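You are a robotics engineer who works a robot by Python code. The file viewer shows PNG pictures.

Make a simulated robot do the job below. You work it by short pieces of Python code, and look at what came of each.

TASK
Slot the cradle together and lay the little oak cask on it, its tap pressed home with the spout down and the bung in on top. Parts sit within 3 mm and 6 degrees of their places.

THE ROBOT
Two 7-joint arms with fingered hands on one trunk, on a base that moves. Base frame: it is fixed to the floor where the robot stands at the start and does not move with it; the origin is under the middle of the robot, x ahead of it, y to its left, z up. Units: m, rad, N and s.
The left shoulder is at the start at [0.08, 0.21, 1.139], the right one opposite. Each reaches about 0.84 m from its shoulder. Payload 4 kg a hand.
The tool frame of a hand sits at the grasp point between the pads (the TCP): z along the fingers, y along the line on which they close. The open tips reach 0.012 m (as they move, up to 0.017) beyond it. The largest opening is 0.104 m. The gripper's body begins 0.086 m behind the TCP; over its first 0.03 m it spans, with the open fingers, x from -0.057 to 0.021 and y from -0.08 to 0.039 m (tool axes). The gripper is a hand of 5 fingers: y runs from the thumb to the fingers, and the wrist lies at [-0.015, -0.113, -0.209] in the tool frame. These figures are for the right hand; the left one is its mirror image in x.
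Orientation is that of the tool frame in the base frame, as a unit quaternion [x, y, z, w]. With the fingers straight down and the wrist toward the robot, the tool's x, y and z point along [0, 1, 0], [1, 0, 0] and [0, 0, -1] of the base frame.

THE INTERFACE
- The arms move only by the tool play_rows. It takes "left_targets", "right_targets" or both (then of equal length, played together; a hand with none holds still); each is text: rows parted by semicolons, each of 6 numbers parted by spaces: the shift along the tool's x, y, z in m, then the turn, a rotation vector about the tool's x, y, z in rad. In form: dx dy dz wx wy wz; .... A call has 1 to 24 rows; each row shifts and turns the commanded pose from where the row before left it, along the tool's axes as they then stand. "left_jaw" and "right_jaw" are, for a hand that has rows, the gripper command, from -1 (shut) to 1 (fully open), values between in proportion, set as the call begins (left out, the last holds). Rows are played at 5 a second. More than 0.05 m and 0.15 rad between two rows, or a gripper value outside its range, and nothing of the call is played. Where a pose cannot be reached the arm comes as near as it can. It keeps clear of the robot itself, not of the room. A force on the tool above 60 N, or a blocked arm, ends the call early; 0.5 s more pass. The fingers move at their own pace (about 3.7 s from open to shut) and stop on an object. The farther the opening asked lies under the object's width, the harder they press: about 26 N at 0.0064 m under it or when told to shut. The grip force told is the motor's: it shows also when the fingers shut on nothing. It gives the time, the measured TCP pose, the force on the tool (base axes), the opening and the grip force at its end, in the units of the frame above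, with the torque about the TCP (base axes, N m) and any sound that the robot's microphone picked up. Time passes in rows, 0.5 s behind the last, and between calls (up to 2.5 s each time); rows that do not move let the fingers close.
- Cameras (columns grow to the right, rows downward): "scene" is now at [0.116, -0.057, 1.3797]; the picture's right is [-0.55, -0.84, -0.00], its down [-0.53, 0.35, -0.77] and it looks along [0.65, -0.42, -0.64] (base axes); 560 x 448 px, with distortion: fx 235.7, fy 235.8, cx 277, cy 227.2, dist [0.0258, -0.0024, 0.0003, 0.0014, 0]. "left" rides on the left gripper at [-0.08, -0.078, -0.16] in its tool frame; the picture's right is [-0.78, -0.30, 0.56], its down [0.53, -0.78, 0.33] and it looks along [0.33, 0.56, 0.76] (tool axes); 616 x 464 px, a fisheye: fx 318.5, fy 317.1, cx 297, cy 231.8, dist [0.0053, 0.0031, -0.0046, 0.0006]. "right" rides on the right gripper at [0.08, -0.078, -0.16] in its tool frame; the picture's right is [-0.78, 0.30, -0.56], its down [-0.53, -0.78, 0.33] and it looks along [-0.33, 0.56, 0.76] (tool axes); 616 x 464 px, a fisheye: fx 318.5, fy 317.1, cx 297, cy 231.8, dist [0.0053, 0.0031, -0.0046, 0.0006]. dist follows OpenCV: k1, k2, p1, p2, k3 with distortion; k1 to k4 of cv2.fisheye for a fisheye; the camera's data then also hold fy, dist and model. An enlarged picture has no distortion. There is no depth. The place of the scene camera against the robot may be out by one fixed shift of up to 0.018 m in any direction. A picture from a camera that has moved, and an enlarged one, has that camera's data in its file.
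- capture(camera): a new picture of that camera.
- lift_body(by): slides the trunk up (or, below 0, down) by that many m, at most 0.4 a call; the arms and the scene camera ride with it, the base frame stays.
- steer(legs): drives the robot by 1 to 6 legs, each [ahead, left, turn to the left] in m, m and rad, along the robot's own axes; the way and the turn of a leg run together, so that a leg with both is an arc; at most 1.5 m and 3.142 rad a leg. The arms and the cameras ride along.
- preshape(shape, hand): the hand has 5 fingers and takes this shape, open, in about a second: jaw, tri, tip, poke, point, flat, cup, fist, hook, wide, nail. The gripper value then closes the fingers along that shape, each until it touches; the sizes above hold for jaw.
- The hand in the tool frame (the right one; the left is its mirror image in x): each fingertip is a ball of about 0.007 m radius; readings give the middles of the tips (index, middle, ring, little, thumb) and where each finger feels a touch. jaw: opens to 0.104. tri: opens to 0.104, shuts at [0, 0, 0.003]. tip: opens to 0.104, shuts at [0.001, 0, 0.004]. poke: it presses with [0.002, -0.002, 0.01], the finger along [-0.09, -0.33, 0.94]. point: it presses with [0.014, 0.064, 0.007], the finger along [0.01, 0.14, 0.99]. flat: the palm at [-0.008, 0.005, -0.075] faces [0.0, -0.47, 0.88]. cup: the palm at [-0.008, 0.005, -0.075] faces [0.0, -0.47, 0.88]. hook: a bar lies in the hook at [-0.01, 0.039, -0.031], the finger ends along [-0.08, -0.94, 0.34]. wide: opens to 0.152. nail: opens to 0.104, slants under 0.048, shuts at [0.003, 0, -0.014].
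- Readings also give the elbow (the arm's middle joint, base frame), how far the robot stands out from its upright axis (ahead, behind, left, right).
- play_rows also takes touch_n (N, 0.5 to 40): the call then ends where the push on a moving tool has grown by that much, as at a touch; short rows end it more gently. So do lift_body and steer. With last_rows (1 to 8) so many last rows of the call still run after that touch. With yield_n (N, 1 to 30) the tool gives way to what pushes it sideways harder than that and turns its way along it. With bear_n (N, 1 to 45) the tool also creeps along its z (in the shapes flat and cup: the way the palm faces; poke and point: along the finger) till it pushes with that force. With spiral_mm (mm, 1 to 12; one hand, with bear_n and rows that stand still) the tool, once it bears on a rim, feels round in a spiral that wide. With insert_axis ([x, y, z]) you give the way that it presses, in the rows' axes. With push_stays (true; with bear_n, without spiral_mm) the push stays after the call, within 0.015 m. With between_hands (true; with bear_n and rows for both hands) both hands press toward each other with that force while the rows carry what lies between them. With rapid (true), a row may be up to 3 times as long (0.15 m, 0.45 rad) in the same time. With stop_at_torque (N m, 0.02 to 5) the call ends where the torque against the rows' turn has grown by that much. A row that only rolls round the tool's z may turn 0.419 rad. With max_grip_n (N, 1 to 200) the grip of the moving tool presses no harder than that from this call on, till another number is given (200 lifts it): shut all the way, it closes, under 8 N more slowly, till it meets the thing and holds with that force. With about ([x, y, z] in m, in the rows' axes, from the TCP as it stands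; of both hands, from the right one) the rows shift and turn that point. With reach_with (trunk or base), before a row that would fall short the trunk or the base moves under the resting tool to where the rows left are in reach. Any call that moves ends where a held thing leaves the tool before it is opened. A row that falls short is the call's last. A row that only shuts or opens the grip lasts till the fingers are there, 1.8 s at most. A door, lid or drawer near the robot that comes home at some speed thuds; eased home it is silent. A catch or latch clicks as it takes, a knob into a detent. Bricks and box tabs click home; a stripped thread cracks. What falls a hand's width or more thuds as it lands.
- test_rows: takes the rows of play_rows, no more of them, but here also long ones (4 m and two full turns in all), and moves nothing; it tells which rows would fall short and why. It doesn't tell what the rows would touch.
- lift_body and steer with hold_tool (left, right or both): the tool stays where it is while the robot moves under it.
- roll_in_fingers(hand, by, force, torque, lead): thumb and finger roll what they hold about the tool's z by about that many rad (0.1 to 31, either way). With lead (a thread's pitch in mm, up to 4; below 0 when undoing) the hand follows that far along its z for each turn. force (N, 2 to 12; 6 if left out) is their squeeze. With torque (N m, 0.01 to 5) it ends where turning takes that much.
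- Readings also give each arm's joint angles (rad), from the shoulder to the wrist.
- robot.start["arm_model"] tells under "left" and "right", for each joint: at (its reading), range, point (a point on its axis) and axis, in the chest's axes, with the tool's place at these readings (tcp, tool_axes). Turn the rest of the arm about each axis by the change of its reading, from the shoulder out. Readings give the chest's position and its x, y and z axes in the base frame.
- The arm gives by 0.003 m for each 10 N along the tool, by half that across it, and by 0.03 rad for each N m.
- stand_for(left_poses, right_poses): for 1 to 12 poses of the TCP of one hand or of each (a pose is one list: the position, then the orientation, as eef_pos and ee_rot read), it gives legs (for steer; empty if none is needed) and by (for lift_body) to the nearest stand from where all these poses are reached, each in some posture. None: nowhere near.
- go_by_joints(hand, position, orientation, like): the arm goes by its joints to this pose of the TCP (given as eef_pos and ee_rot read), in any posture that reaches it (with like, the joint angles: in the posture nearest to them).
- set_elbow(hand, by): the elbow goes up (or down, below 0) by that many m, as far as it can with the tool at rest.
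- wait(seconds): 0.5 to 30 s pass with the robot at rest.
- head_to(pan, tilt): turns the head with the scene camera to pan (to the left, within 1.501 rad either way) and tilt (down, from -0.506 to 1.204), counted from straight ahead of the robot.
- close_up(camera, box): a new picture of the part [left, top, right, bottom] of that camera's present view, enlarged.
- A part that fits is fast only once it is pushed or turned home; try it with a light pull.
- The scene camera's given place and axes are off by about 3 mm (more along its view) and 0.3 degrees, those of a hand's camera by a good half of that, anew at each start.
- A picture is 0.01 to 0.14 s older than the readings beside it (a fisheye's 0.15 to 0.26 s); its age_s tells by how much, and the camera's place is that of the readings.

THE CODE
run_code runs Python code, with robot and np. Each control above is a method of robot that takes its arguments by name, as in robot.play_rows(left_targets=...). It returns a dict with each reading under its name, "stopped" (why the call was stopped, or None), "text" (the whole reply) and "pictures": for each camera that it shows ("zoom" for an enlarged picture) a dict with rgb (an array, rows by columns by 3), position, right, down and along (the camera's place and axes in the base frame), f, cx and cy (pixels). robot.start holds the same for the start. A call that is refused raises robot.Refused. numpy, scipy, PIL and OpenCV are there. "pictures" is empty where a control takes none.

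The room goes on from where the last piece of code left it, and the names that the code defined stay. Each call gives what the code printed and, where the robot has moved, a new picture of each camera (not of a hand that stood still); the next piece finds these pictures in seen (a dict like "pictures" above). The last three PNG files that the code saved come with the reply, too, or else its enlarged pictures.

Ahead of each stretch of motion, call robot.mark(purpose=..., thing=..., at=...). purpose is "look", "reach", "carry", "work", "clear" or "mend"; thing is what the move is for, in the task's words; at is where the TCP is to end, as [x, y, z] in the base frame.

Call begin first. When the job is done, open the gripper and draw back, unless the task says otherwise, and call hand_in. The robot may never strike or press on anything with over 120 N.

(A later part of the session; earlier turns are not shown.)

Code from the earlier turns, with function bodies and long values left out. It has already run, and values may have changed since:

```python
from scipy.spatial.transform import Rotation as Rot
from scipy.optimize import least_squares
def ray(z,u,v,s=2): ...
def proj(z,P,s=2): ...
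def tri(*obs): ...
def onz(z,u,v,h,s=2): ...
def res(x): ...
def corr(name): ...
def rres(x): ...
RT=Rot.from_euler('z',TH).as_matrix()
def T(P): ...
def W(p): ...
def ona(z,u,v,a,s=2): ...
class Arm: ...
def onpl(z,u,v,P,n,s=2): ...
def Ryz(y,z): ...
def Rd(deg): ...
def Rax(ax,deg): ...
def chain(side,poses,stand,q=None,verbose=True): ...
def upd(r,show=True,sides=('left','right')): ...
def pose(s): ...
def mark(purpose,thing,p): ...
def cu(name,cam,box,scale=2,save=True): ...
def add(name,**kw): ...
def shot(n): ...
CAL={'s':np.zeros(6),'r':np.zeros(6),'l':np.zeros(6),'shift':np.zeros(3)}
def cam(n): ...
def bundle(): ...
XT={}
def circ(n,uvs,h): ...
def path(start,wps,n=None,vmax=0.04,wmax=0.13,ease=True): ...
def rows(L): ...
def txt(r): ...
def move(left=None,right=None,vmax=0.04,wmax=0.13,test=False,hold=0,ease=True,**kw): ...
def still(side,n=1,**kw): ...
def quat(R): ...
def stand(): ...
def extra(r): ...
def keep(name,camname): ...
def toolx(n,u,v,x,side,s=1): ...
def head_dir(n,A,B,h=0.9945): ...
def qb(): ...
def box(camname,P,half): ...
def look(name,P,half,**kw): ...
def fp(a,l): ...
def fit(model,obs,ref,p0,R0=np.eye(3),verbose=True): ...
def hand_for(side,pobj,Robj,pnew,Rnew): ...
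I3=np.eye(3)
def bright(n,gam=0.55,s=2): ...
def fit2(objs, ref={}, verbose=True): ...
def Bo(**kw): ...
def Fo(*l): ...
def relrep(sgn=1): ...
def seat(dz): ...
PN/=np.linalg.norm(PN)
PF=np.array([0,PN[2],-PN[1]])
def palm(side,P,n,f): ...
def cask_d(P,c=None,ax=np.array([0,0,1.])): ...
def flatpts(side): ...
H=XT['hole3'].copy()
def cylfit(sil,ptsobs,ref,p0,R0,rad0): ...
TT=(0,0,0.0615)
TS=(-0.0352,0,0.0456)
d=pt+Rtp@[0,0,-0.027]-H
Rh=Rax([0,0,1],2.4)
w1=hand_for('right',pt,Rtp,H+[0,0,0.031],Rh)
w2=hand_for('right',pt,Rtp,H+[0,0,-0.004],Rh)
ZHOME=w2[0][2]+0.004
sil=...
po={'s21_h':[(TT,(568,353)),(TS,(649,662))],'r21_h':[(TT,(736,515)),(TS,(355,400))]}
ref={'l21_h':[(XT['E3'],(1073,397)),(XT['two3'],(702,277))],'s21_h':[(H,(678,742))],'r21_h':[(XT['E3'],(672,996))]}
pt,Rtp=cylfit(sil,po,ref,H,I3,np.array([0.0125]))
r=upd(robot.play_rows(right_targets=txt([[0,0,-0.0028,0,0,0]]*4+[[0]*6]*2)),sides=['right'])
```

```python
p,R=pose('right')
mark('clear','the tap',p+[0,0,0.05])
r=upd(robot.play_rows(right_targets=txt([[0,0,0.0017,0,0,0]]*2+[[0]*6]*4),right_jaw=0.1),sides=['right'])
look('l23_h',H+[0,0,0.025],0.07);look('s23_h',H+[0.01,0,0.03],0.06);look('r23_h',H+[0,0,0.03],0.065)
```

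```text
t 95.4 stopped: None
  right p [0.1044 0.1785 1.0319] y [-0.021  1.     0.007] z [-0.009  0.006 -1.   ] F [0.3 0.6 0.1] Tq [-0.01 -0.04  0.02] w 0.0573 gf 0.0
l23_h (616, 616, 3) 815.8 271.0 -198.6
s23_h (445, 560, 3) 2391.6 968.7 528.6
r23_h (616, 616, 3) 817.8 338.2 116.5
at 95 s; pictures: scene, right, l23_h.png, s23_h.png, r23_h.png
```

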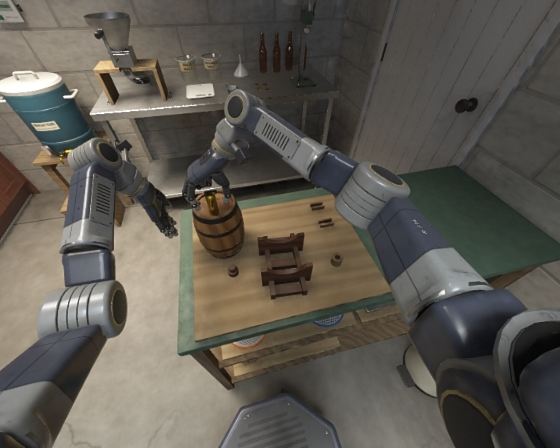

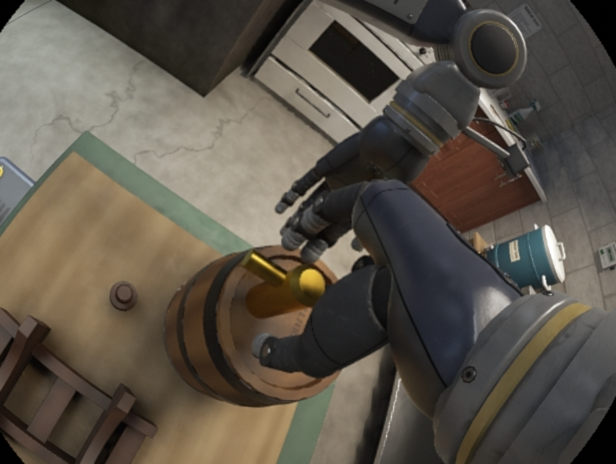

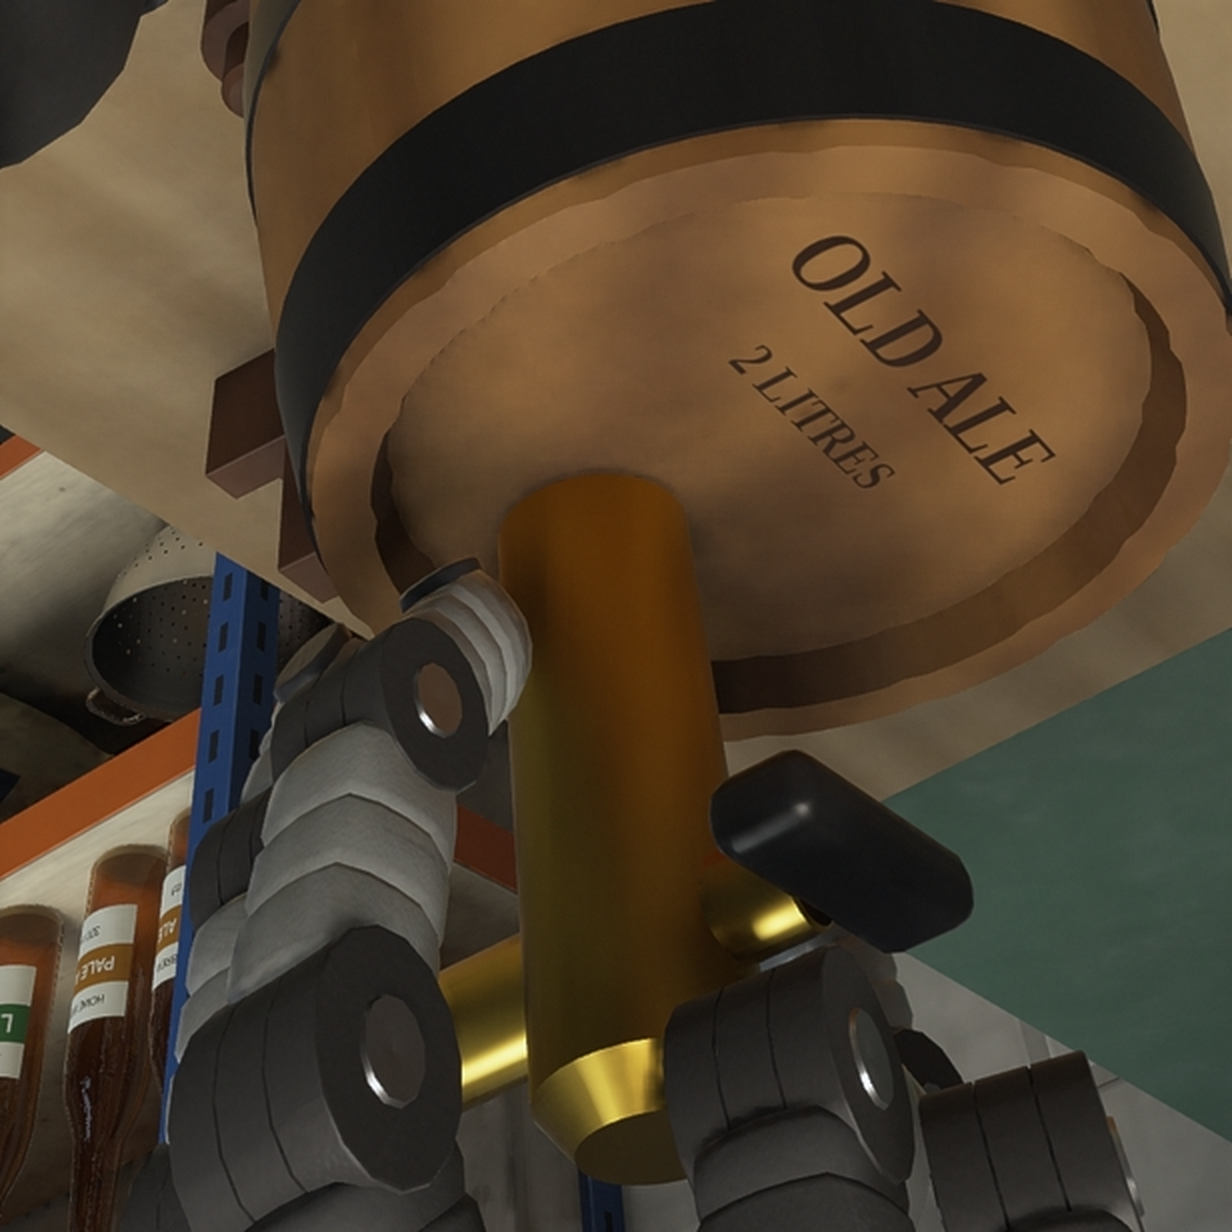

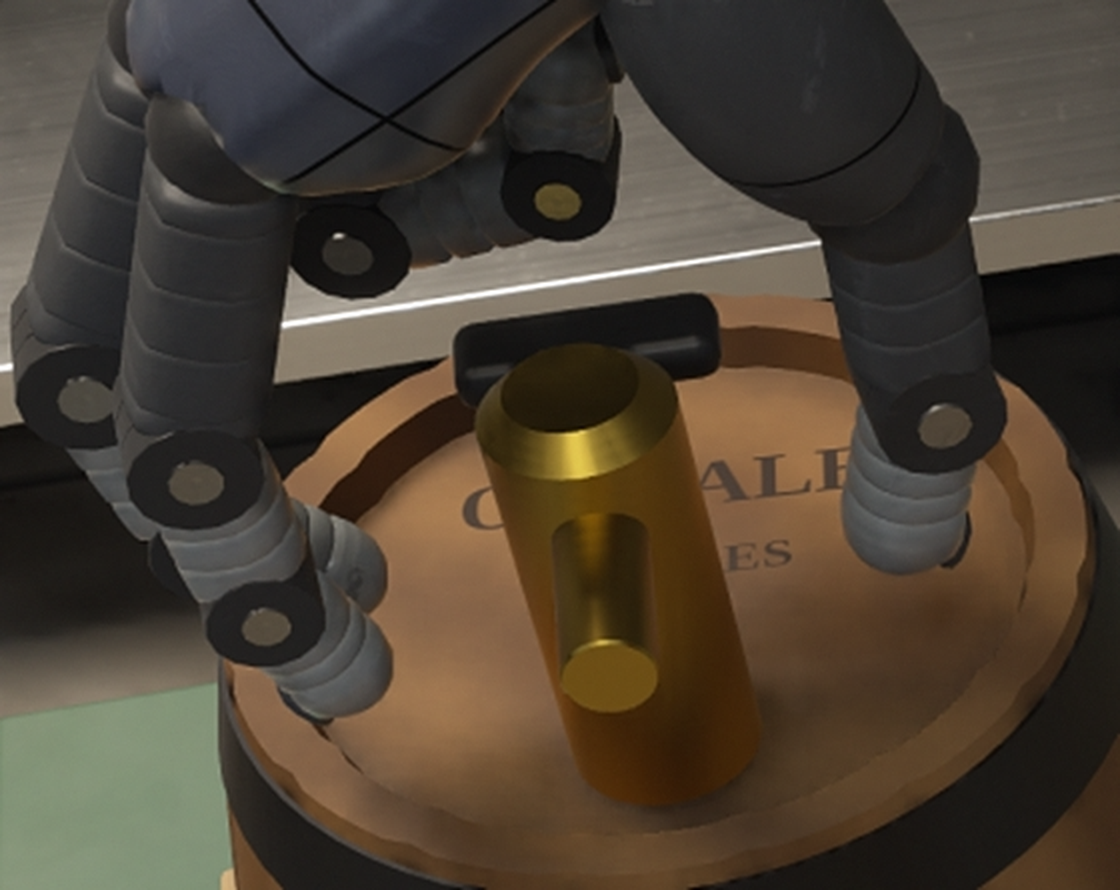

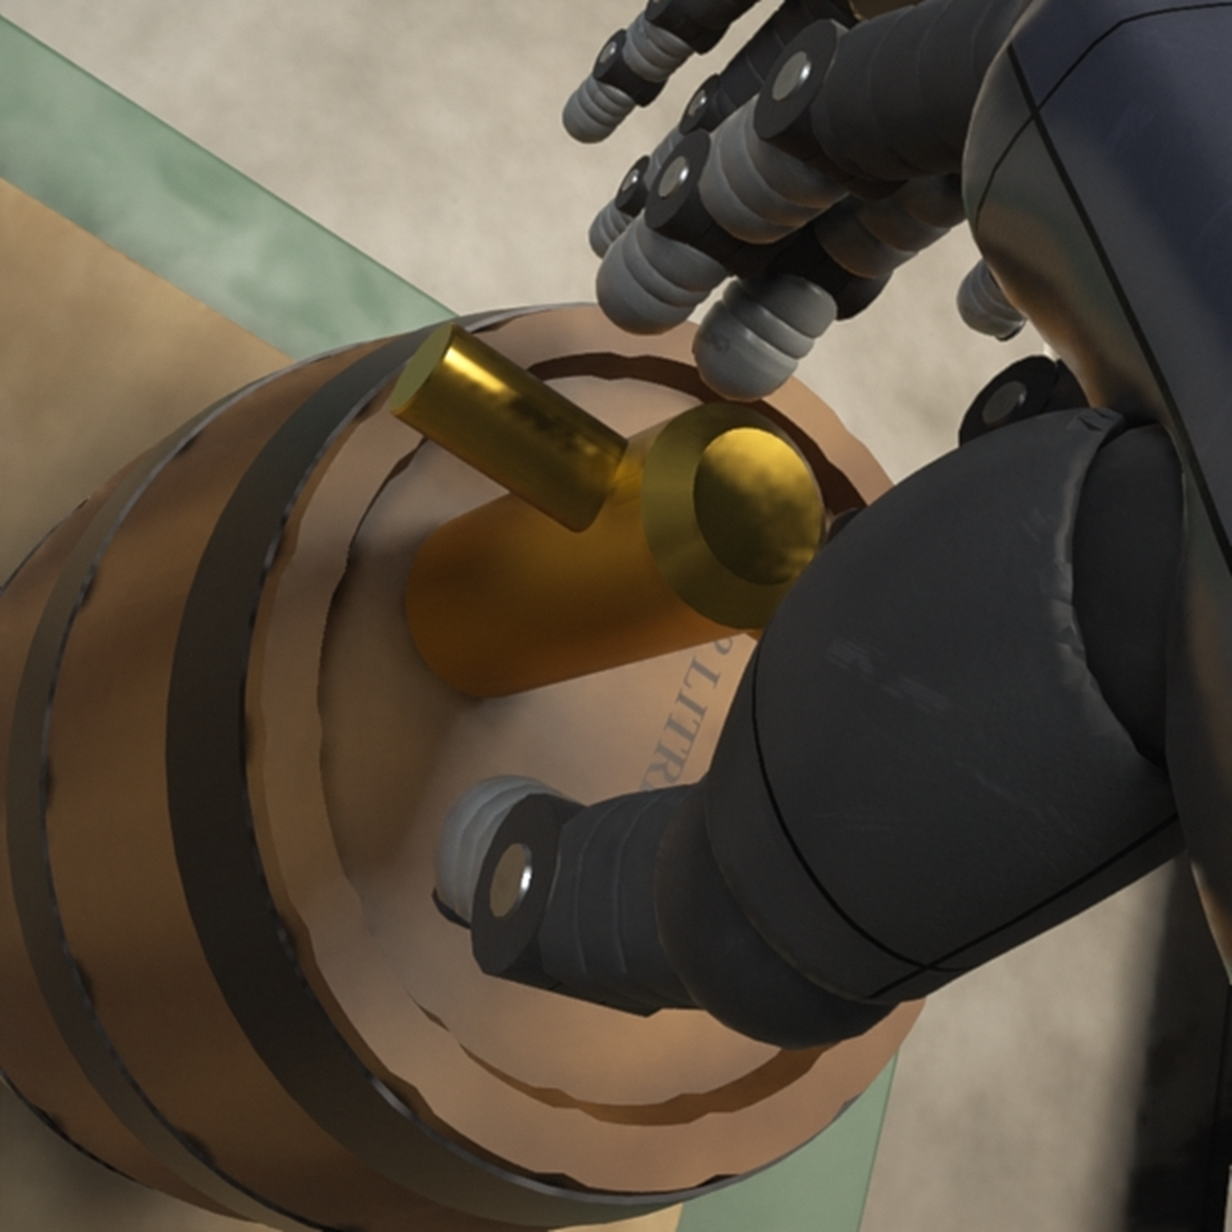

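```python
R24=Rax([0,0,1],2.4);CH=np.array([-0.0277,0,0.0875])
CE=CH+R24.T@(XT['E3']-XT['hole3']);C2=CH+R24.T@(XT['two3']-XT['hole3']);CE[2]=C2[2]=0.0875
CL=CH+R24.T@(T(onz(cam('l18_h'),667,323,0.9965))-T(onz(cam('l18_h'),456,576,0.9965)));print(CE,C2,CL)
co={'l23_h':[(CE,(1011,486)),(C2,(727,363)),(CL,(825,304))]}
print('text heading',head_dir('l23_h',(825,304),(1011,486),0.9965),head_dir('l18_h',(667,323),(903,499),0.9965),head_dir('s23_h',(700,500),(840,488),0.9965),head_dir('s18_h',(451,452),(805,385),0.9965),head_dir('r23_h',(692,668),(645,778),0.9965))
sil={'l23_h':[(0,498,545),(0,530,1090),(0,690,520),(0,727,775)],'s23_h':[(0,477,440),(0,578,765),(0,678,400),(0,759,720)],'r23_h':[(0,515,694),(0,730,634),(0,460,516),(0,505,495)]}
po={'s23_h':[(TT,(569,387)),(TS,(609,677))],'r23_h':[(TT,(758,506)),(TS,(421,368))]}
pt,Rtp=cylfit(sil,po,{},H,I3,np.array([0.0125]))
print(circ('l23_h',[(311,450),(400,320),(570,216),(740,160),(880,145),(1050,176),(1170,250),(1190,545),(1060,645),(880,715),(750,737)],1.0035))
print(circ('s23_h',[(230,660),(287,475),(450,345),(730,295),(1000,375),(1085,510),(1068,635),(960,770),(760,858),(570,883),(400,850),(270,760)],1.0035))
print(circ('r23_h',[(247,760),(275,570),(345,415),(570,308),(790,375),(880,470),(790,1150),(620,1188),(450,1130),(305,965)],1.0035))
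```

```text
[ 0.0196 -0.029   0.0875] [0.0043 0.0172 0.0875] [0.0188 0.0171 0.0875]
text heading -3.160508352298578 3.1818307305953653 -6.790092292281642 2.0829924693706943 -4.998656575108328
pos [0.1047 0.1775 0.9963] rot [ 0.41 -0.55 -1.05] r [0.0124] rms 0.64 1.63 
 [[-1.   0.4 -0.  -0.4  0.2 -0.8]
 [ 0.8 -0.7  0.1 -0.6 -0.7 -0.5]
 [ 0.2  0.3 -0.1  1.2  0.1  0.7]]
(array([0.1334, 0.1749, 0.0577]), np.float64(0.0014379791071508288))
(array([0.1301, 0.174 , 0.0586]), np.float64(0.002166943409942987))
(array([0.1286, 0.1746, 0.0571]), np.float64(0.000887479182014303))
at 95 s; pictures: none, as the robot has not moved
```

```python
CKc=np.array([0.132,0.1753,0.9075]);PSI=-4.2;RC=Rax([0,0,1],PSI)
def grasp(side,gap,dz=0,tilt=5):
    s=1 if side=='left' else -1
    f=RC@Rax([0,1,0],-tilt)@[0,0,-1.];xo=RC@Rax([0,1,0],-tilt)@[1.,0,0]
    P=CKc+s*RC[:,1]*(0.0725+gap)-0.037*f+0.016*xo+[0,0,dz]
    return palm(side,P,-s*RC[:,1],f)
for s in('left','right'):
    p_,R_=grasp(s,0);print(s,p_,R_[:,1],R_[:,2],'centre in tool',(CKc-p_)@R_,'lowest',(p_+flatpts(s)@R_.T)[:,2].min())
p,R=pose('right')
wr=[(p+[0,0,0.02],R),(p+[0,0,0.046],R),([0.11,0.10,1.097],Rd(50)),([0.12,0.04,1.07],Rax([1,0,0],25)@Rd(-15)),([0.125,0.045,1.035],Rax([1,0,0],50)@Rd(-60)),grasp('right',0.105,0.095)]
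hp=np.array([[x,y,z] for x in(-0.058,0.024) for y in(-0.06,0.06) for z in(-0.09,-0.03)]+[[0.016,0.045,0.011],[-0.016,0.045,0.011],[0,-0.045,0.011],[0.105,-0.078,-0.14],[0.105,-0.055,-0.16]])
L=path(pose('right'),wr,wmax=0.14)
print(np.round([cask_d(q+hp@Q.T).min() for q,Q in L],3));print(np.round([np.linalg.norm(q+hp@Q.T-(H+[0,0,0.05]),axis=1).min() for q,Q in L],3))
rt=move(right=wr,wmax=0.14,test=True)
assert 'every row' in rt['text'] and min(cask_d(q+hp@Q.T).min() for q,Q in L)>0.012
mark('reach','the cask',grasp('right',0)[0])
r=move(right=wr,wmax=0.14)
r=upd(robot.preshape(shape='flat',hand='right'));extra(r)
look('s24_a',CKc+[0,0,0.06],0.2);look('r24_a',CKc+[0,0.03,0.08],0.13)
for n in('s24_a','r24_a'): bright(n,0.7)
```

```text
left [0.1556 0.1775 0.9157] [ 0.1111  0.463  -0.8794] [-0.0238 -0.8834 -0.4681] centre in tool [0.024  0.0036 0.0064] lowest 0.8195986881805383
right [0.155  0.1697 0.9157] [ 0.0423 -0.4742 -0.8794] [ 0.1055  0.8774 -0.4681] centre in tool [-0.024   0.0036  0.0064] lowest 0.8195986881805383
[0.018 0.038 0.067 0.073 0.078 0.081 0.083 0.083 0.084 0.084 0.083 0.083 0.085 0.087 0.09  0.093 0.095 0.093 0.089 0.084 0.08  0.076 0.072 0.068 0.062 0.056
 0.05  0.048]
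[0.051 0.044 0.05  0.05  0.041 0.038 0.045 0.056 0.066 0.077 0.089 0.1   0.111 0.122 0.131 0.131 0.126 0.121 0.117 0.112 0.108 0.104 0.101 0.098 0.094 0.091
 0.091 0.091]
27 every row is in reach
right fingertips at the last pose, as now bent (base frame): [[0.827, -0.467, 0.978], [0.811, -0.46, 0.977], [0.777, -0.482, 1.041], [0.765, -0.482, 1.044], [0.826, -0.43, 1.042]]
t 99.4 stopped: None
  right p [0.1177 0.0432 1.0767] y [ 0.999 -0.004 -0.052] z [-0.047  0.341 -0.939] F [ 0.3 -0.4  0.2] Tq [ 0.01 -0.05  0.02] w 0.0573 gf 0.0
t 102.5 stopped: None
  right p [0.146  0.0644 1.0106] y [ 0.04  -0.476 -0.879] z [ 0.099  0.877 -0.47 ] F [ 0.9 -0.1 -0.2] Tq [-0.    0.04 -0.01] w 0.0573 gf 0.1
t 103.4 stopped: None
  left p [0.1581 0.2455 0.9802] y [ 0.093  0.468 -0.879] z [ 0.043 -0.884 -0.466] F [ 0.1  0.9 -0.4] Tq [-0.02  0.   -0.01] w 0.0961 gf 0.0
  right p [0.146  0.0641 1.0104] y [ 0.043 -0.477 -0.878] z [ 0.097  0.877 -0.471] F [-0.6  0.2 -0.2] Tq [-0.03 -0.02 -0.03] w 0.0959 gf 0.1
left_shape: flat
left_fingertips: [[-0.0113, 0.0964, -0.0245], [0.0113, 0.1062, -0.0202], [0.0311, 0.0947, -0.0198], [0.0553, 0.076, -0.0375], [-0.0401, 0.0559, -0.0475]]
left_joint angles: [0.096, 1.124, -0.143, 0.745, 0.581, -1.738, 1.651]
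right_shape: flat
right_fingertips: [[0.0111, 0.094, -0.0222], [-0.0115, 0.1048, -0.0183], [-0.0341, 0.0887, -0.0147], [-0.0553, 0.066, -0.0281], [0.0458, 0.0531, -0.0457]]
right_joint angles: [0.407, 1.375, -1.194, 0.888, 1.522, -1.452, 2.039]
s24_a (445, 560, 3) 780.2 488.9 284.2
r24_a (616, 616, 3) 507.6 507.4 21.8
at 103 s; pictures: scene, right, s24_a.png, r24_a.png
```

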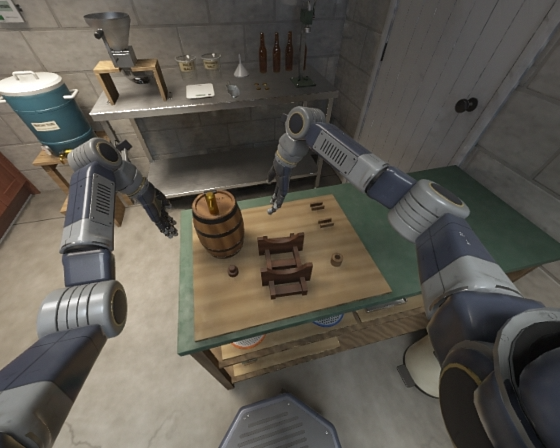

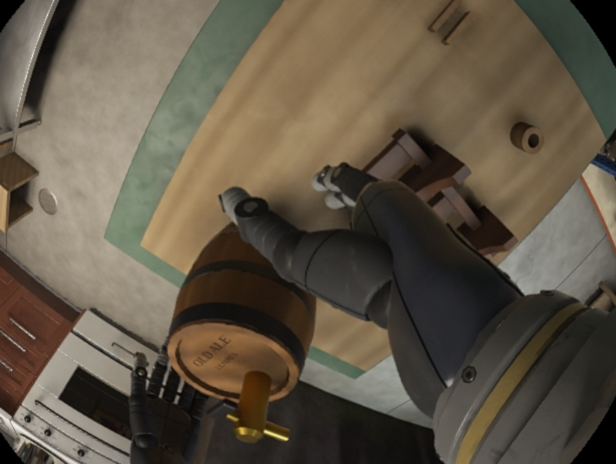

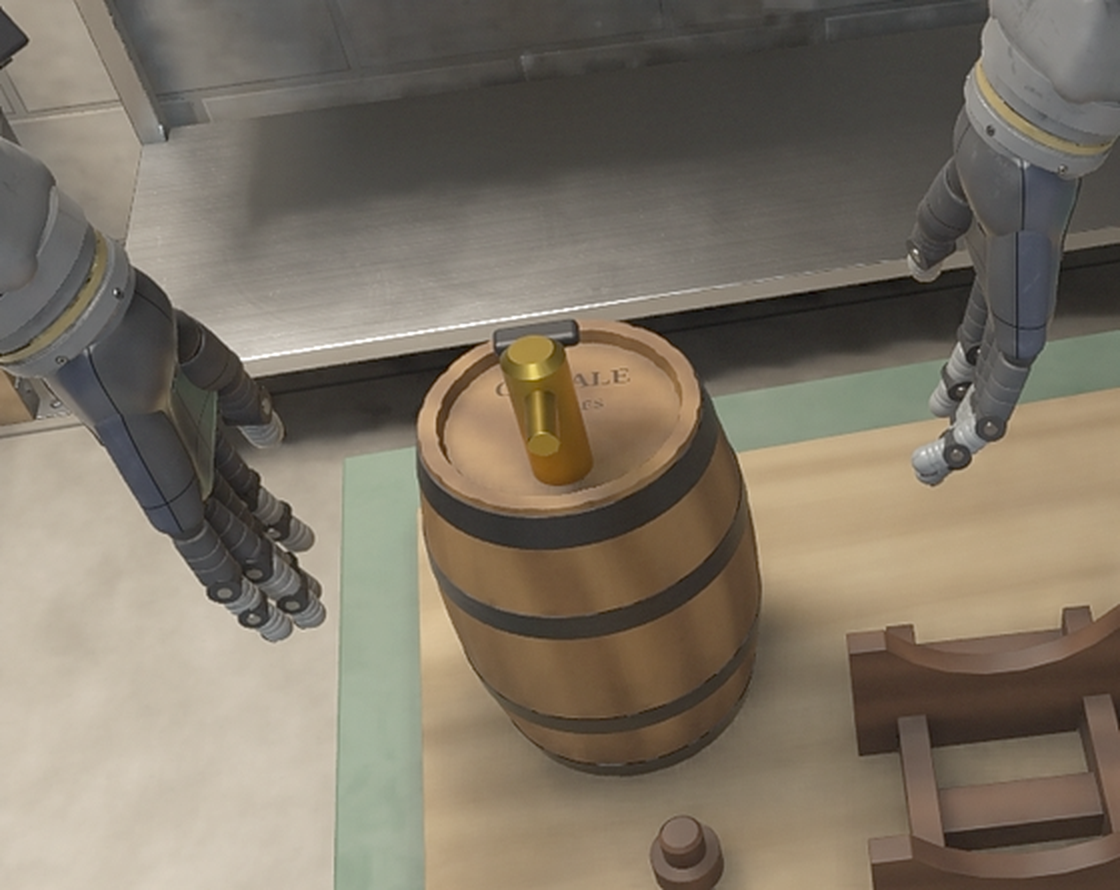

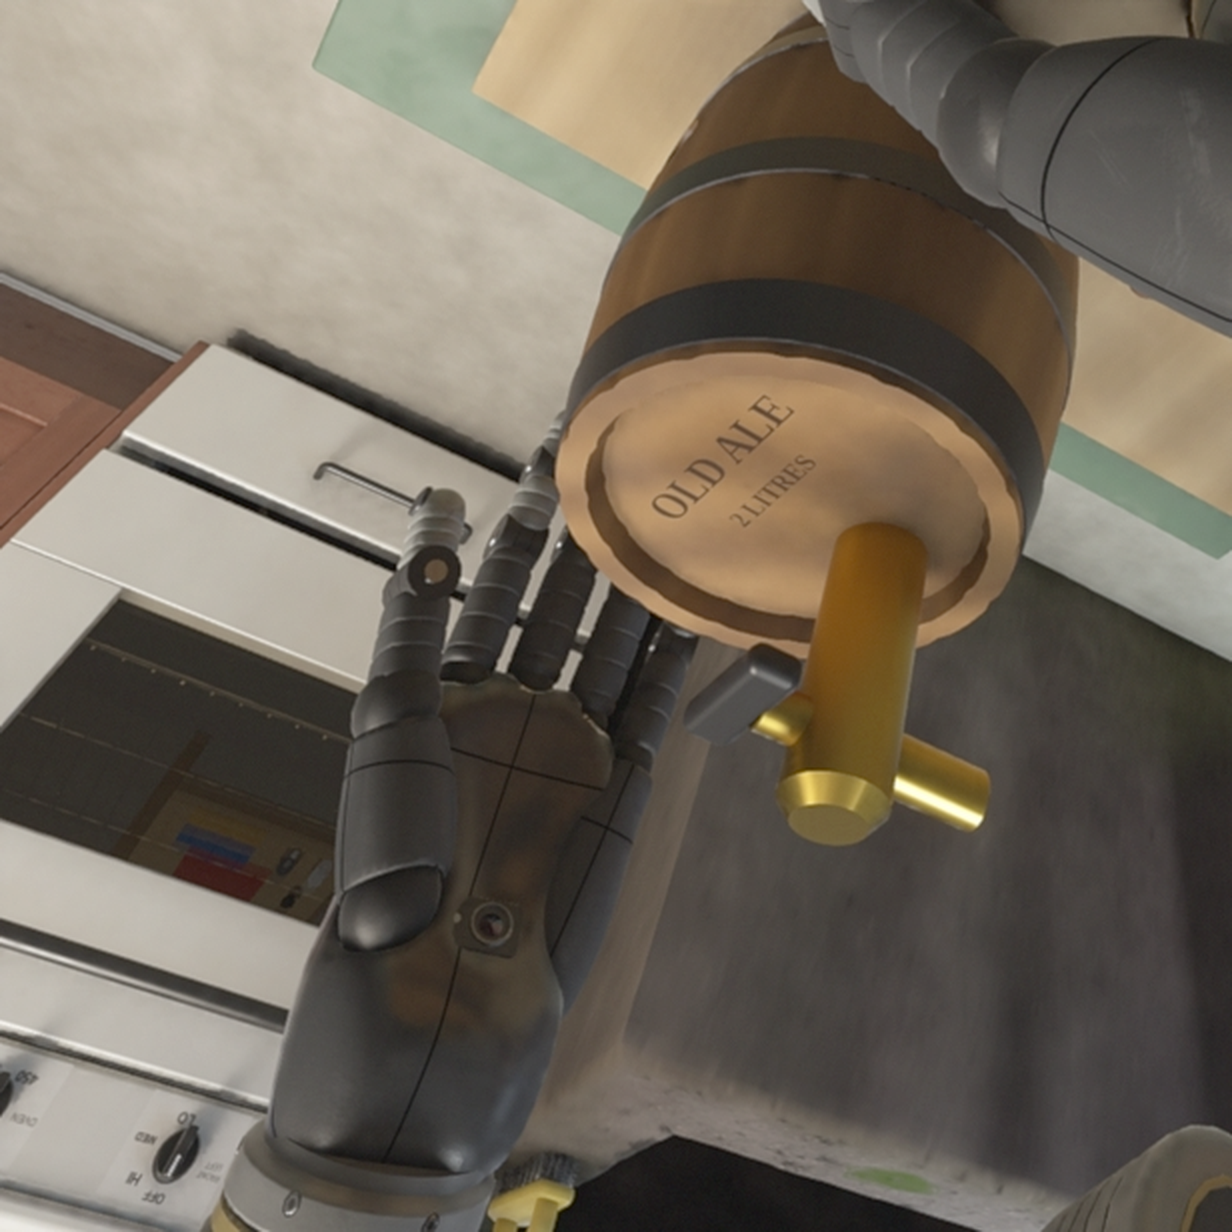

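```python
pl,Rl=pose('left');Pp=pl+Rl@[0.008,0.005,-0.075];nl=Rl@PN;fl=Rl@PF
for uv in [(450,690),(490,675),(540,695),(590,715),(610,770),(560,870),(455,790),(390,830),(493,926),(650,780),(563,1020)]:
    X=T(onpl(cam('r24_a'),*uv,W(Pp),RT@nl));print(uv,'toolx %.3f f %.3f'%((X-pl)@Rl[:,0],(X-Pp)@fl))
look('r24_h',H+[0.015,0,0.03],0.07);look('l24_h',H+[0.0,0,0.03],0.075);look('s24_h',H+[0.02,0,0.02],0.065)
```

```text
(450, 690) toolx -0.014 f 0.014
(490, 675) toolx -0.005 f 0.020
(540, 695) toolx 0.012 f 0.019
(590, 715) toolx 0.029 f 0.018
(610, 770) toolx 0.040 f 0.005
(560, 870) toolx 0.034 f -0.022
(455, 790) toolx -0.002 f -0.010
(390, 830) toolx -0.014 f -0.022
(493, 926) toolx 0.021 f -0.037
(650, 780) toolx 0.053 f 0.005
(563, 1020) toolx 0.046 f -0.052
r24_h (616, 616, 3) 872.7 535.1 -240.7
l24_h (616, 616, 3) 750.6 271.4 -157.1
s24_h (445, 560, 3) 2241.1 925.3 504.5
at 103 s; pictures: r24_h.png, l24_h.png, s24_h.png
```

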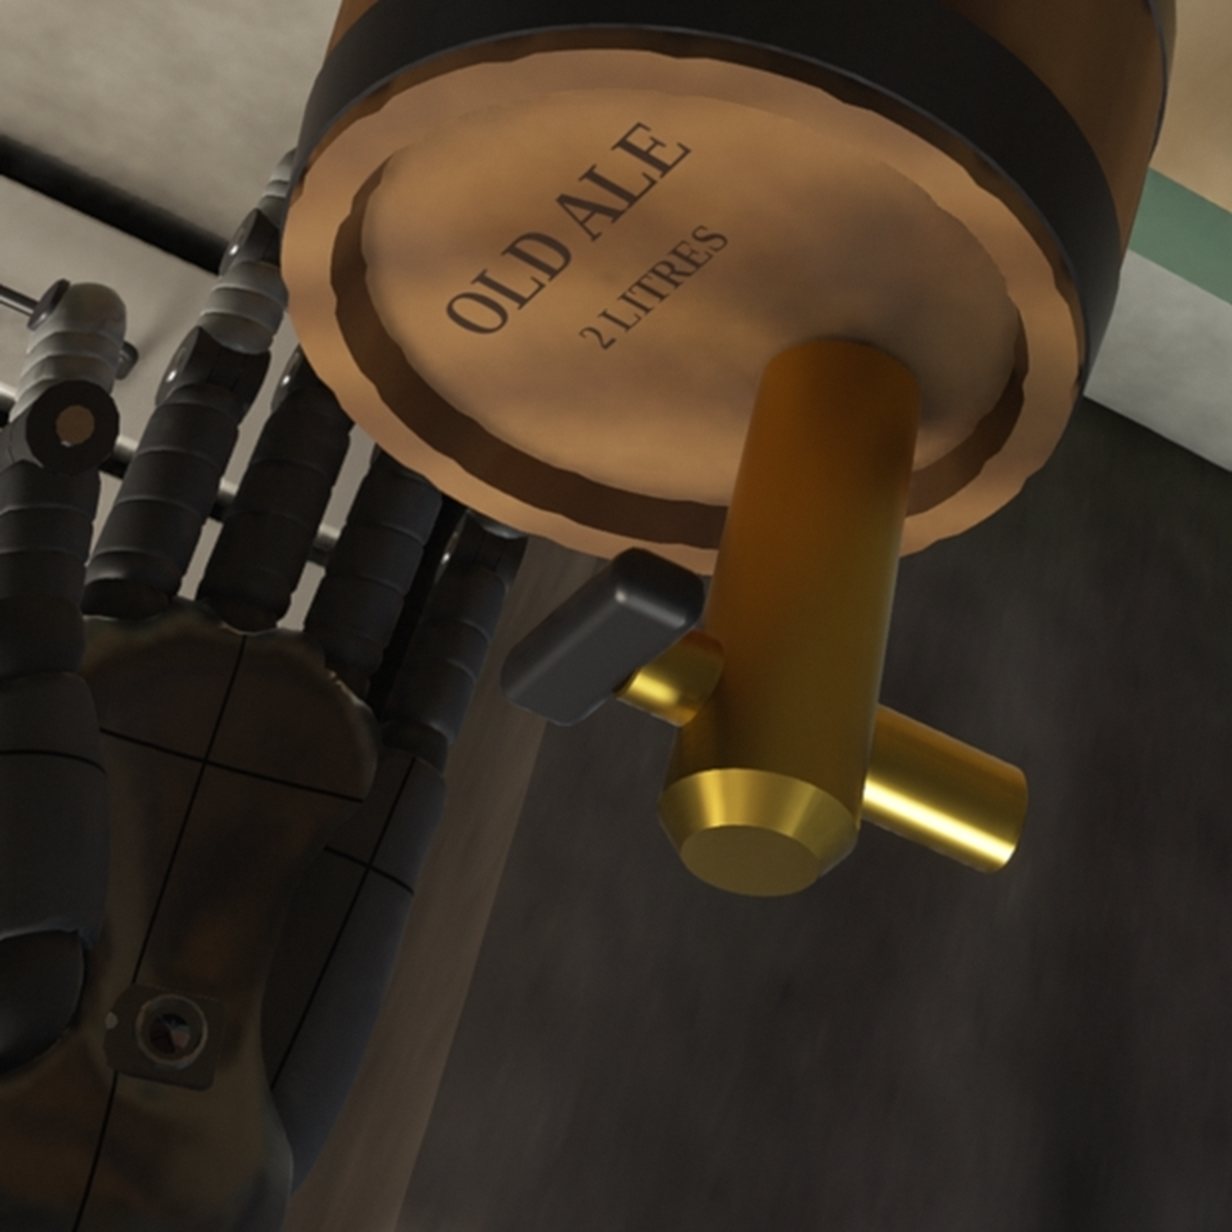

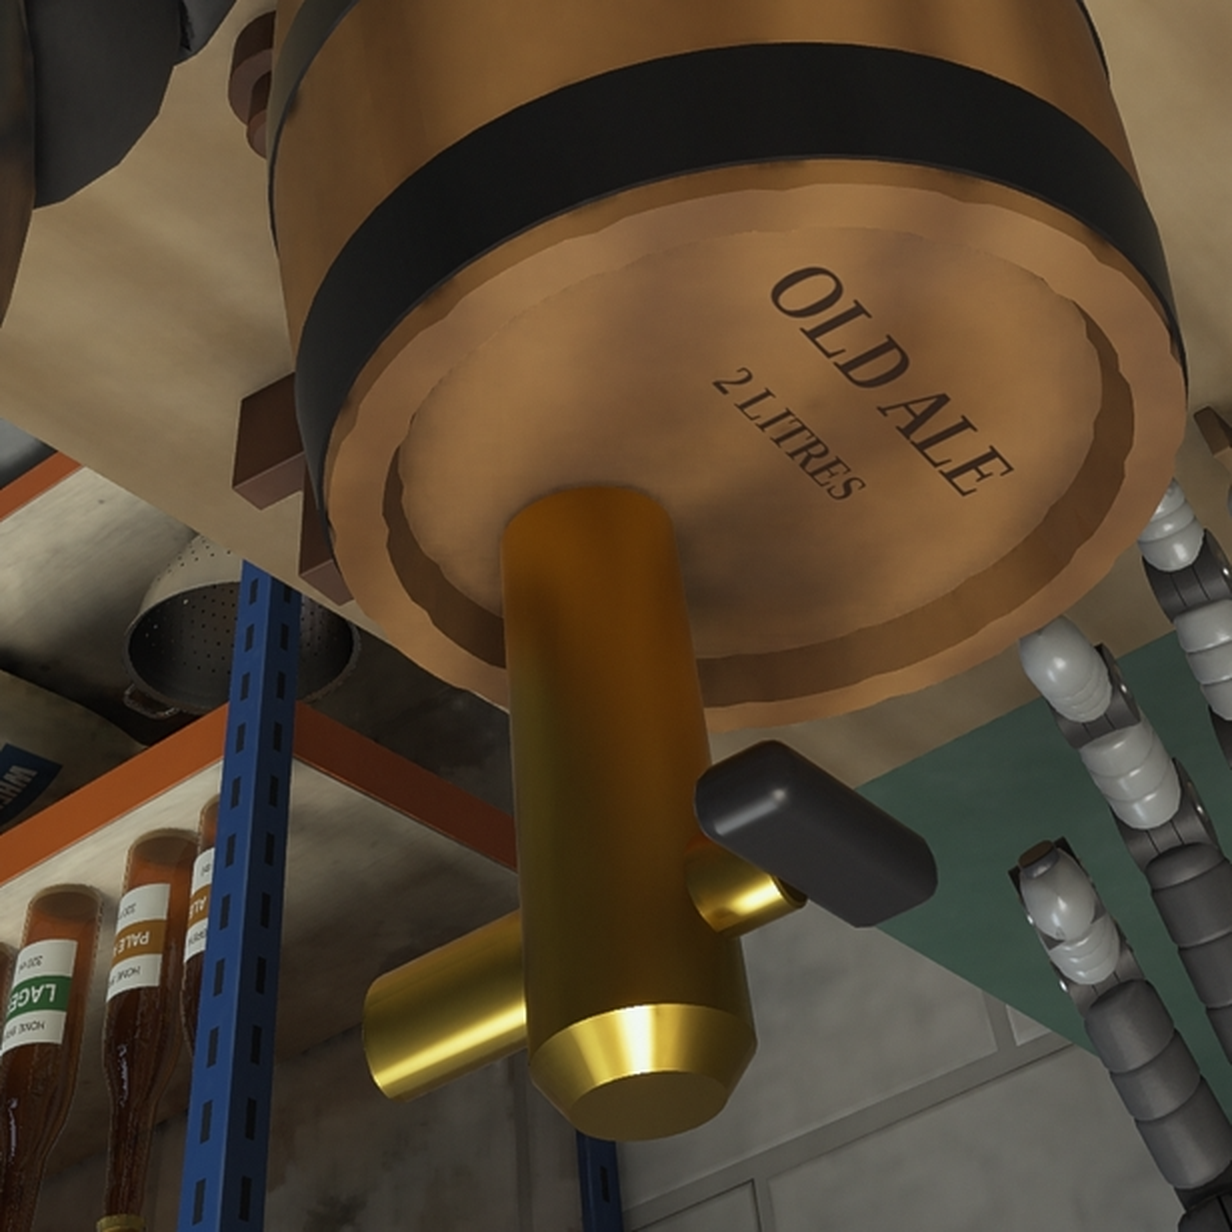

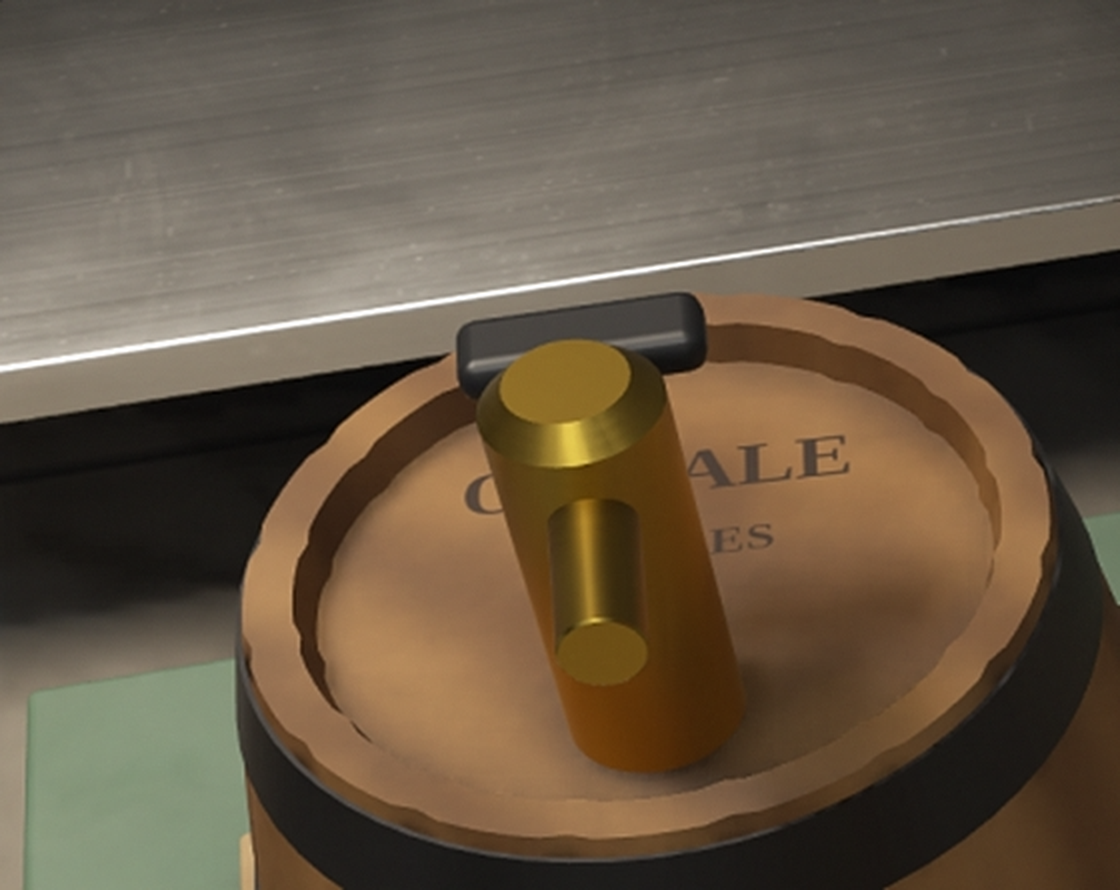

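```python
add('r24_h',E4=(691,151),two4=(602,350),L4=(517,309),tt4=(751,860));add('l24_h',E4=(972,496),two4=(712,384),L4=(801,329),tt4=(648,1106));add('s24_h',E4=(850,473),tt4=(565,381),sp4=(602,654))
add('r23_h',tt4=(758,506),sp4=(421,368))
qb();print(CAL)
for k in('E4','two4','L4','tt4','sp4','bungtop','hole3'):print(k,XT[k])
d=XT['E4']-XT['L4'];print('text heading',np.degrees(np.arctan2(d[1],d[0]))+90,head_dir('r24_h',(517,309),(691,151),0.9965))
d=XT['tt4']-XT['sp4'];print('tap heading',np.degrees(np.arctan2(d[1],d[0])))
zr=XT['E4'][2]+0.0075
rims={'r24_h':[(281,260),(305,175),(400,92),(600,49),(780,76),(930,148),(1040,250),(1079,370),(1025,480),(930,545),(560,545),(430,485),(310,365)],
'l24_h':[(329,470),(400,345),(520,262),(680,203),(840,183),(1000,208),(1140,305),(1186,400),(1140,530),(1000,645),(800,720),(440,675),(345,580)],
's24_h':[(242,610),(275,505),(390,388),(730,294),(860,312),(960,362),(1040,470),(1035,600),(950,720),(760,815),(570,838),(400,806),(280,725)]}
for n in rims: print(circ(n,rims[n],zr))
mark('reach','the cask',grasp('right',0)[0])
wl=[grasp('left',0.035,0.02),grasp('left',0.012)];wr=[grasp('right',0.03,0.06),grasp('right',0.014,0.012),grasp('right',0.012)]
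rt=move(left=wl,right=wr,vmax=0.022,test=True);assert 'every row' in rt['text']
r=move(left=wl,right=wr,vmax=0.022);extra(r)
look('s25_a',CKc+[0,0,0.03],0.15);bright('s25_a',0.7)
```

```text
{'s': array([-0.002 , -0.0003,  0.0011,  0.0022, -0.0074, -0.0018]), 'r': array([ 0.0016, -0.0014, -0.0043,  0.0035, -0.0002, -0.0016]), 'l': array([-0.0003, -0.0009,  0.0033,  0.0006, -0.0034, -0.0005]), 'shift': array([ 0.0003, -0.0032,  0.0081])}
E4 [0.1482 0.1447 0.9971]
two4 [0.1368 0.1916 0.997 ]
L4 [0.1514 0.1918 0.9969]
tt4 [0.1035 0.1764 1.0586]
sp4 [0.0679 0.1771 1.0425]
bungtop [0.0138 0.1615 0.8477]
hole3 [0.1049 0.1775 0.9964]
text heading -3.8616271932554724 -4.663282410768105
tap heading -1.2631580044130275
(array([0.1327, 0.1717, 0.0569]), np.float64(0.000592555755134512))
(array([0.1329, 0.1783, 0.0567]), np.float64(0.0007360633382942766))
(array([0.1291, 0.1742, 0.058 ]), np.float64(0.0013132220139113332))
8 every row is in reach
left fingertips at the last pose, as now bent (base frame): [[0.913, -0.281, 0.843], [0.893, -0.272, 0.83], [0.871, -0.269, 0.838], [0.85, -0.253, 0.86], [0.935, -0.29, 0.891]]
right fingertips at the last pose, as now bent (base frame): [[0.851, -0.429, 0.844], [0.831, -0.422, 0.832], [0.813, -0.403, 0.841], [0.79, -0.394, 0.866], [0.878, -0.444, 0.894]]
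t 105.5 stopped: None
  left p [0.1568 0.1892 0.9141] y [ 0.108  0.46  -0.881] z [-0.02  -0.885 -0.465] F [-0.1  0.2 -0.5] Tq [ 0.01  0.03 -0.01] w 0.0961 gf 0.0
  right p [0.1556 0.1582 0.915 ] y [ 0.043 -0.472 -0.881] z [ 0.113  0.878 -0.465] F [ 0.3  0.4 -0.1] Tq [0.02 0.01 0.  ] w 0.0959 gf 0.1
left_shape: flat
left_fingertips: [[-0.0113, 0.0964, -0.0245], [0.0113, 0.1062, -0.0202], [0.0311, 0.0947, -0.0198], [0.0553, 0.076, -0.0375], [-0.0401, 0.0559, -0.0475]]
left_joint angles: [-0.01, 1.094, -0.154, 0.578, 0.574, -1.564, 1.595]
right_shape: flat
right_fingertips: [[0.0115, 0.0966, -0.025], [-0.0113, 0.1056, -0.0188], [-0.0328, 0.098, -0.024], [-0.0549, 0.0751, -0.0358], [0.0401, 0.0563, -0.0466]]
right_joint angles: [0.157, 1.241, -1.225, 0.7, 1.436, -1.222, 2.061]
left joints allow a turn about the tool's z of: [2.269, -0.175]
right joints allow a turn about the tool's z of: [0.349, -1.396]
s25_a (445, 560, 3) 1073.1 556.9 273.4
at 105 s; pictures: scene, right, left, s25_a.png
```

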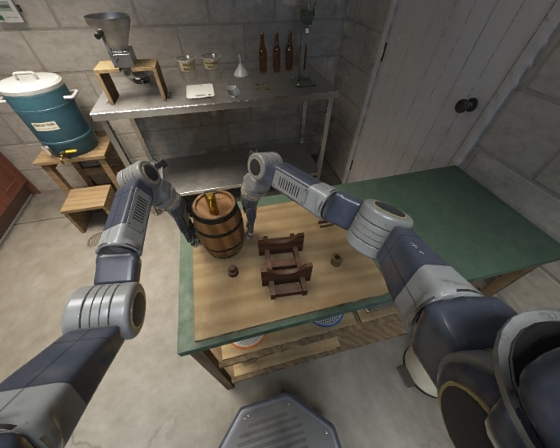

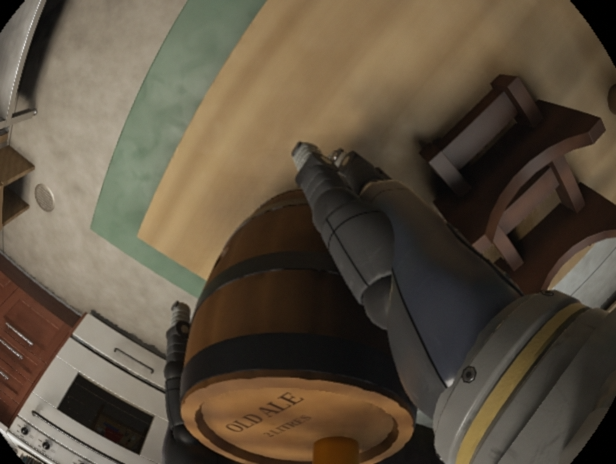

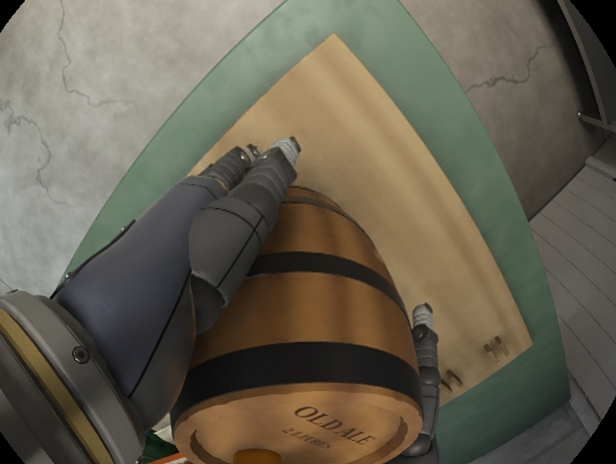

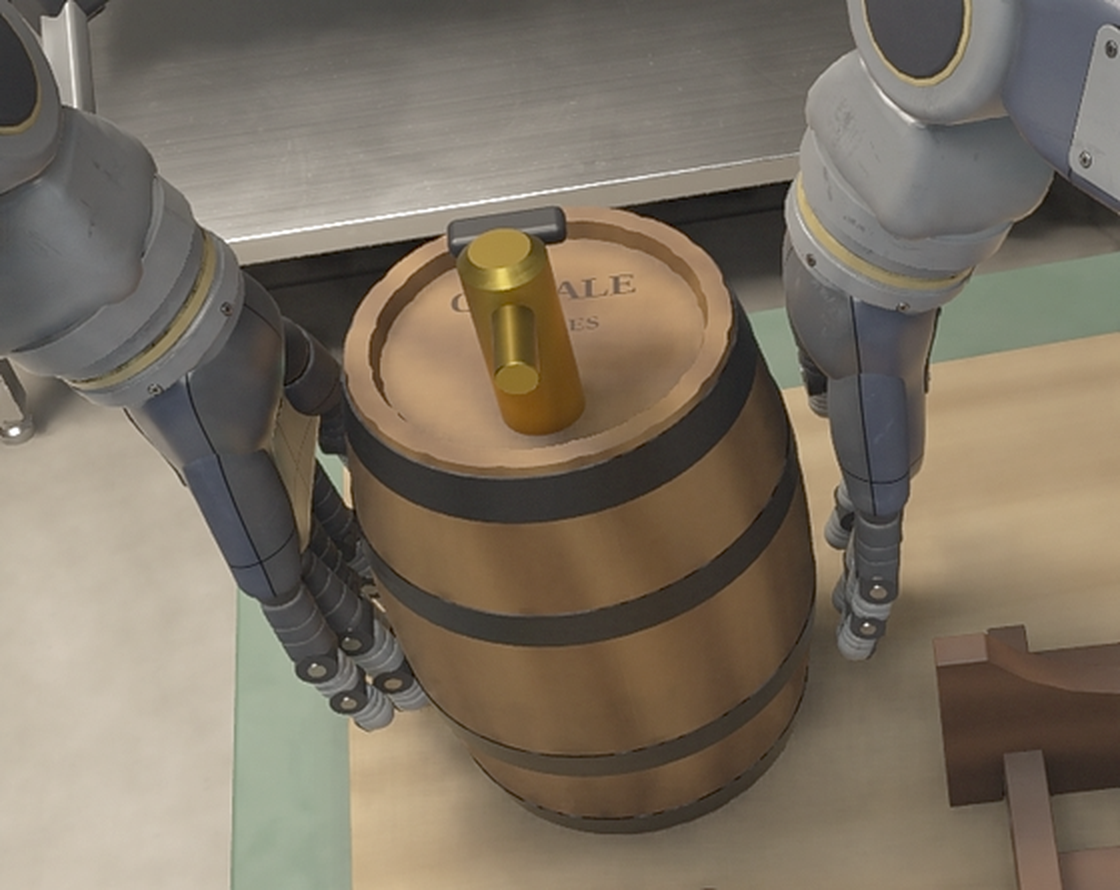

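```python
CKc=np.array([0.1316,0.1747,0.9085]);PSI=-4.1;RC=Rax([0,0,1],PSI)
c_true=np.array([0.1316,0.1747,XT['E4'][2]-0.0875])
CM={k:RC.T@(XT[k+'4']-c_true) for k in('E','two','L','tt','sp')};print(CM)
mark('reach','the cask',grasp('right',0)[0])
r=move(left=[grasp('left',0.002)],right=[grasp('right',0.002)],vmax=0.004,ease=False)
def about_pt(c):
    p,R=pose('right');return [float(v) for v in (c-p)@R]
z6=txt(np.zeros((8,6)))
r=upd(robot.play_rows(left_targets=z6,right_targets=z6,bear_n=28,between_hands=True,about=about_pt(CKc)));extra(r)
look('s26_a',CKc+[0,0,0.03],0.15);bright('s26_a',0.7)
```

```text
{'E': array([ 0.0187, -0.0287,  0.0875]), 'two': array([0.004 , 0.0173, 0.0874]), 'L': array([0.0185, 0.0184, 0.0873]), 'tt': array([-0.0282, -0.0004,  0.149 ]), 'sp': array([-0.0637, -0.0021,  0.1329])}
t 106.6 stopped: None
  left p [0.1554 0.1793 0.9169] y [ 0.112  0.468 -0.877] z [-0.026 -0.881 -0.473] F [-0.4  2.1  0.2] Tq [ 0.07 -0.06 -0.04] w 0.0961 gf 0.0
  right p [0.1545 0.1664 0.9194] y [ 0.045 -0.471 -0.881] z [ 0.104  0.879 -0.465] F [ 0.3 -0.1 -0.2] Tq [0.03 0.01 0.  ] w 0.0959 gf 0.0
t 108.7 stopped: None
  left p [0.1551 0.1349 0.9162] y [ 0.112  0.473 -0.874] z [-0.029 -0.878 -0.478] F [-0.9  4.8 -0.6] Tq [ 0.19  0.   -0.16] w 0.0961 gf 0.1
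  right p [0.1555 0.1329 0.9169] y [ 0.043 -0.471 -0.881] z [ 0.105  0.879 -0.465] F [ 0.6  0.2 -0.1] Tq [-0.05 -0.01  0.03] w 0.0959 gf 0.1
left_mean force: [1.79, 4.87, 0.27]
left_shape: flat
left_fingertips: [[-0.0113, 0.0964, -0.0245], [0.0113, 0.1062, -0.0202], [0.032, 0.0995, -0.0262], [0.0557, 0.0754, -0.0361], [-0.0394, 0.0568, -0.0469]]
left_touch: [-, -, [0.0319, 0.0819, -0.0326], [0.0552, 0.0732, -0.0338], -]
left_joint angles: [-0.113, 1.124, -0.161, 0.532, 0.555, -1.517, 1.67]
right_mean force: [-0.29, -0.29, 0.01]
right_shape: flat
right_fingertips: [[0.0115, 0.0966, -0.025], [-0.0113, 0.1056, -0.0188], [-0.0328, 0.098, -0.024], [-0.0549, 0.0751, -0.0358], [0.0401, 0.0563, -0.0466]]
right_joint angles: [0.215, 1.23, -1.204, 0.728, 1.424, -1.258, 2.019]
left joints allow a turn about the tool's z of: [2.269, -0.175]
right joints allow a turn about the tool's z of: [0.349, -1.222]
s26_a (445, 560, 3) 1073.1 556.9 273.4
at 109 s; pictures: scene, right, left, s26_a.png
```

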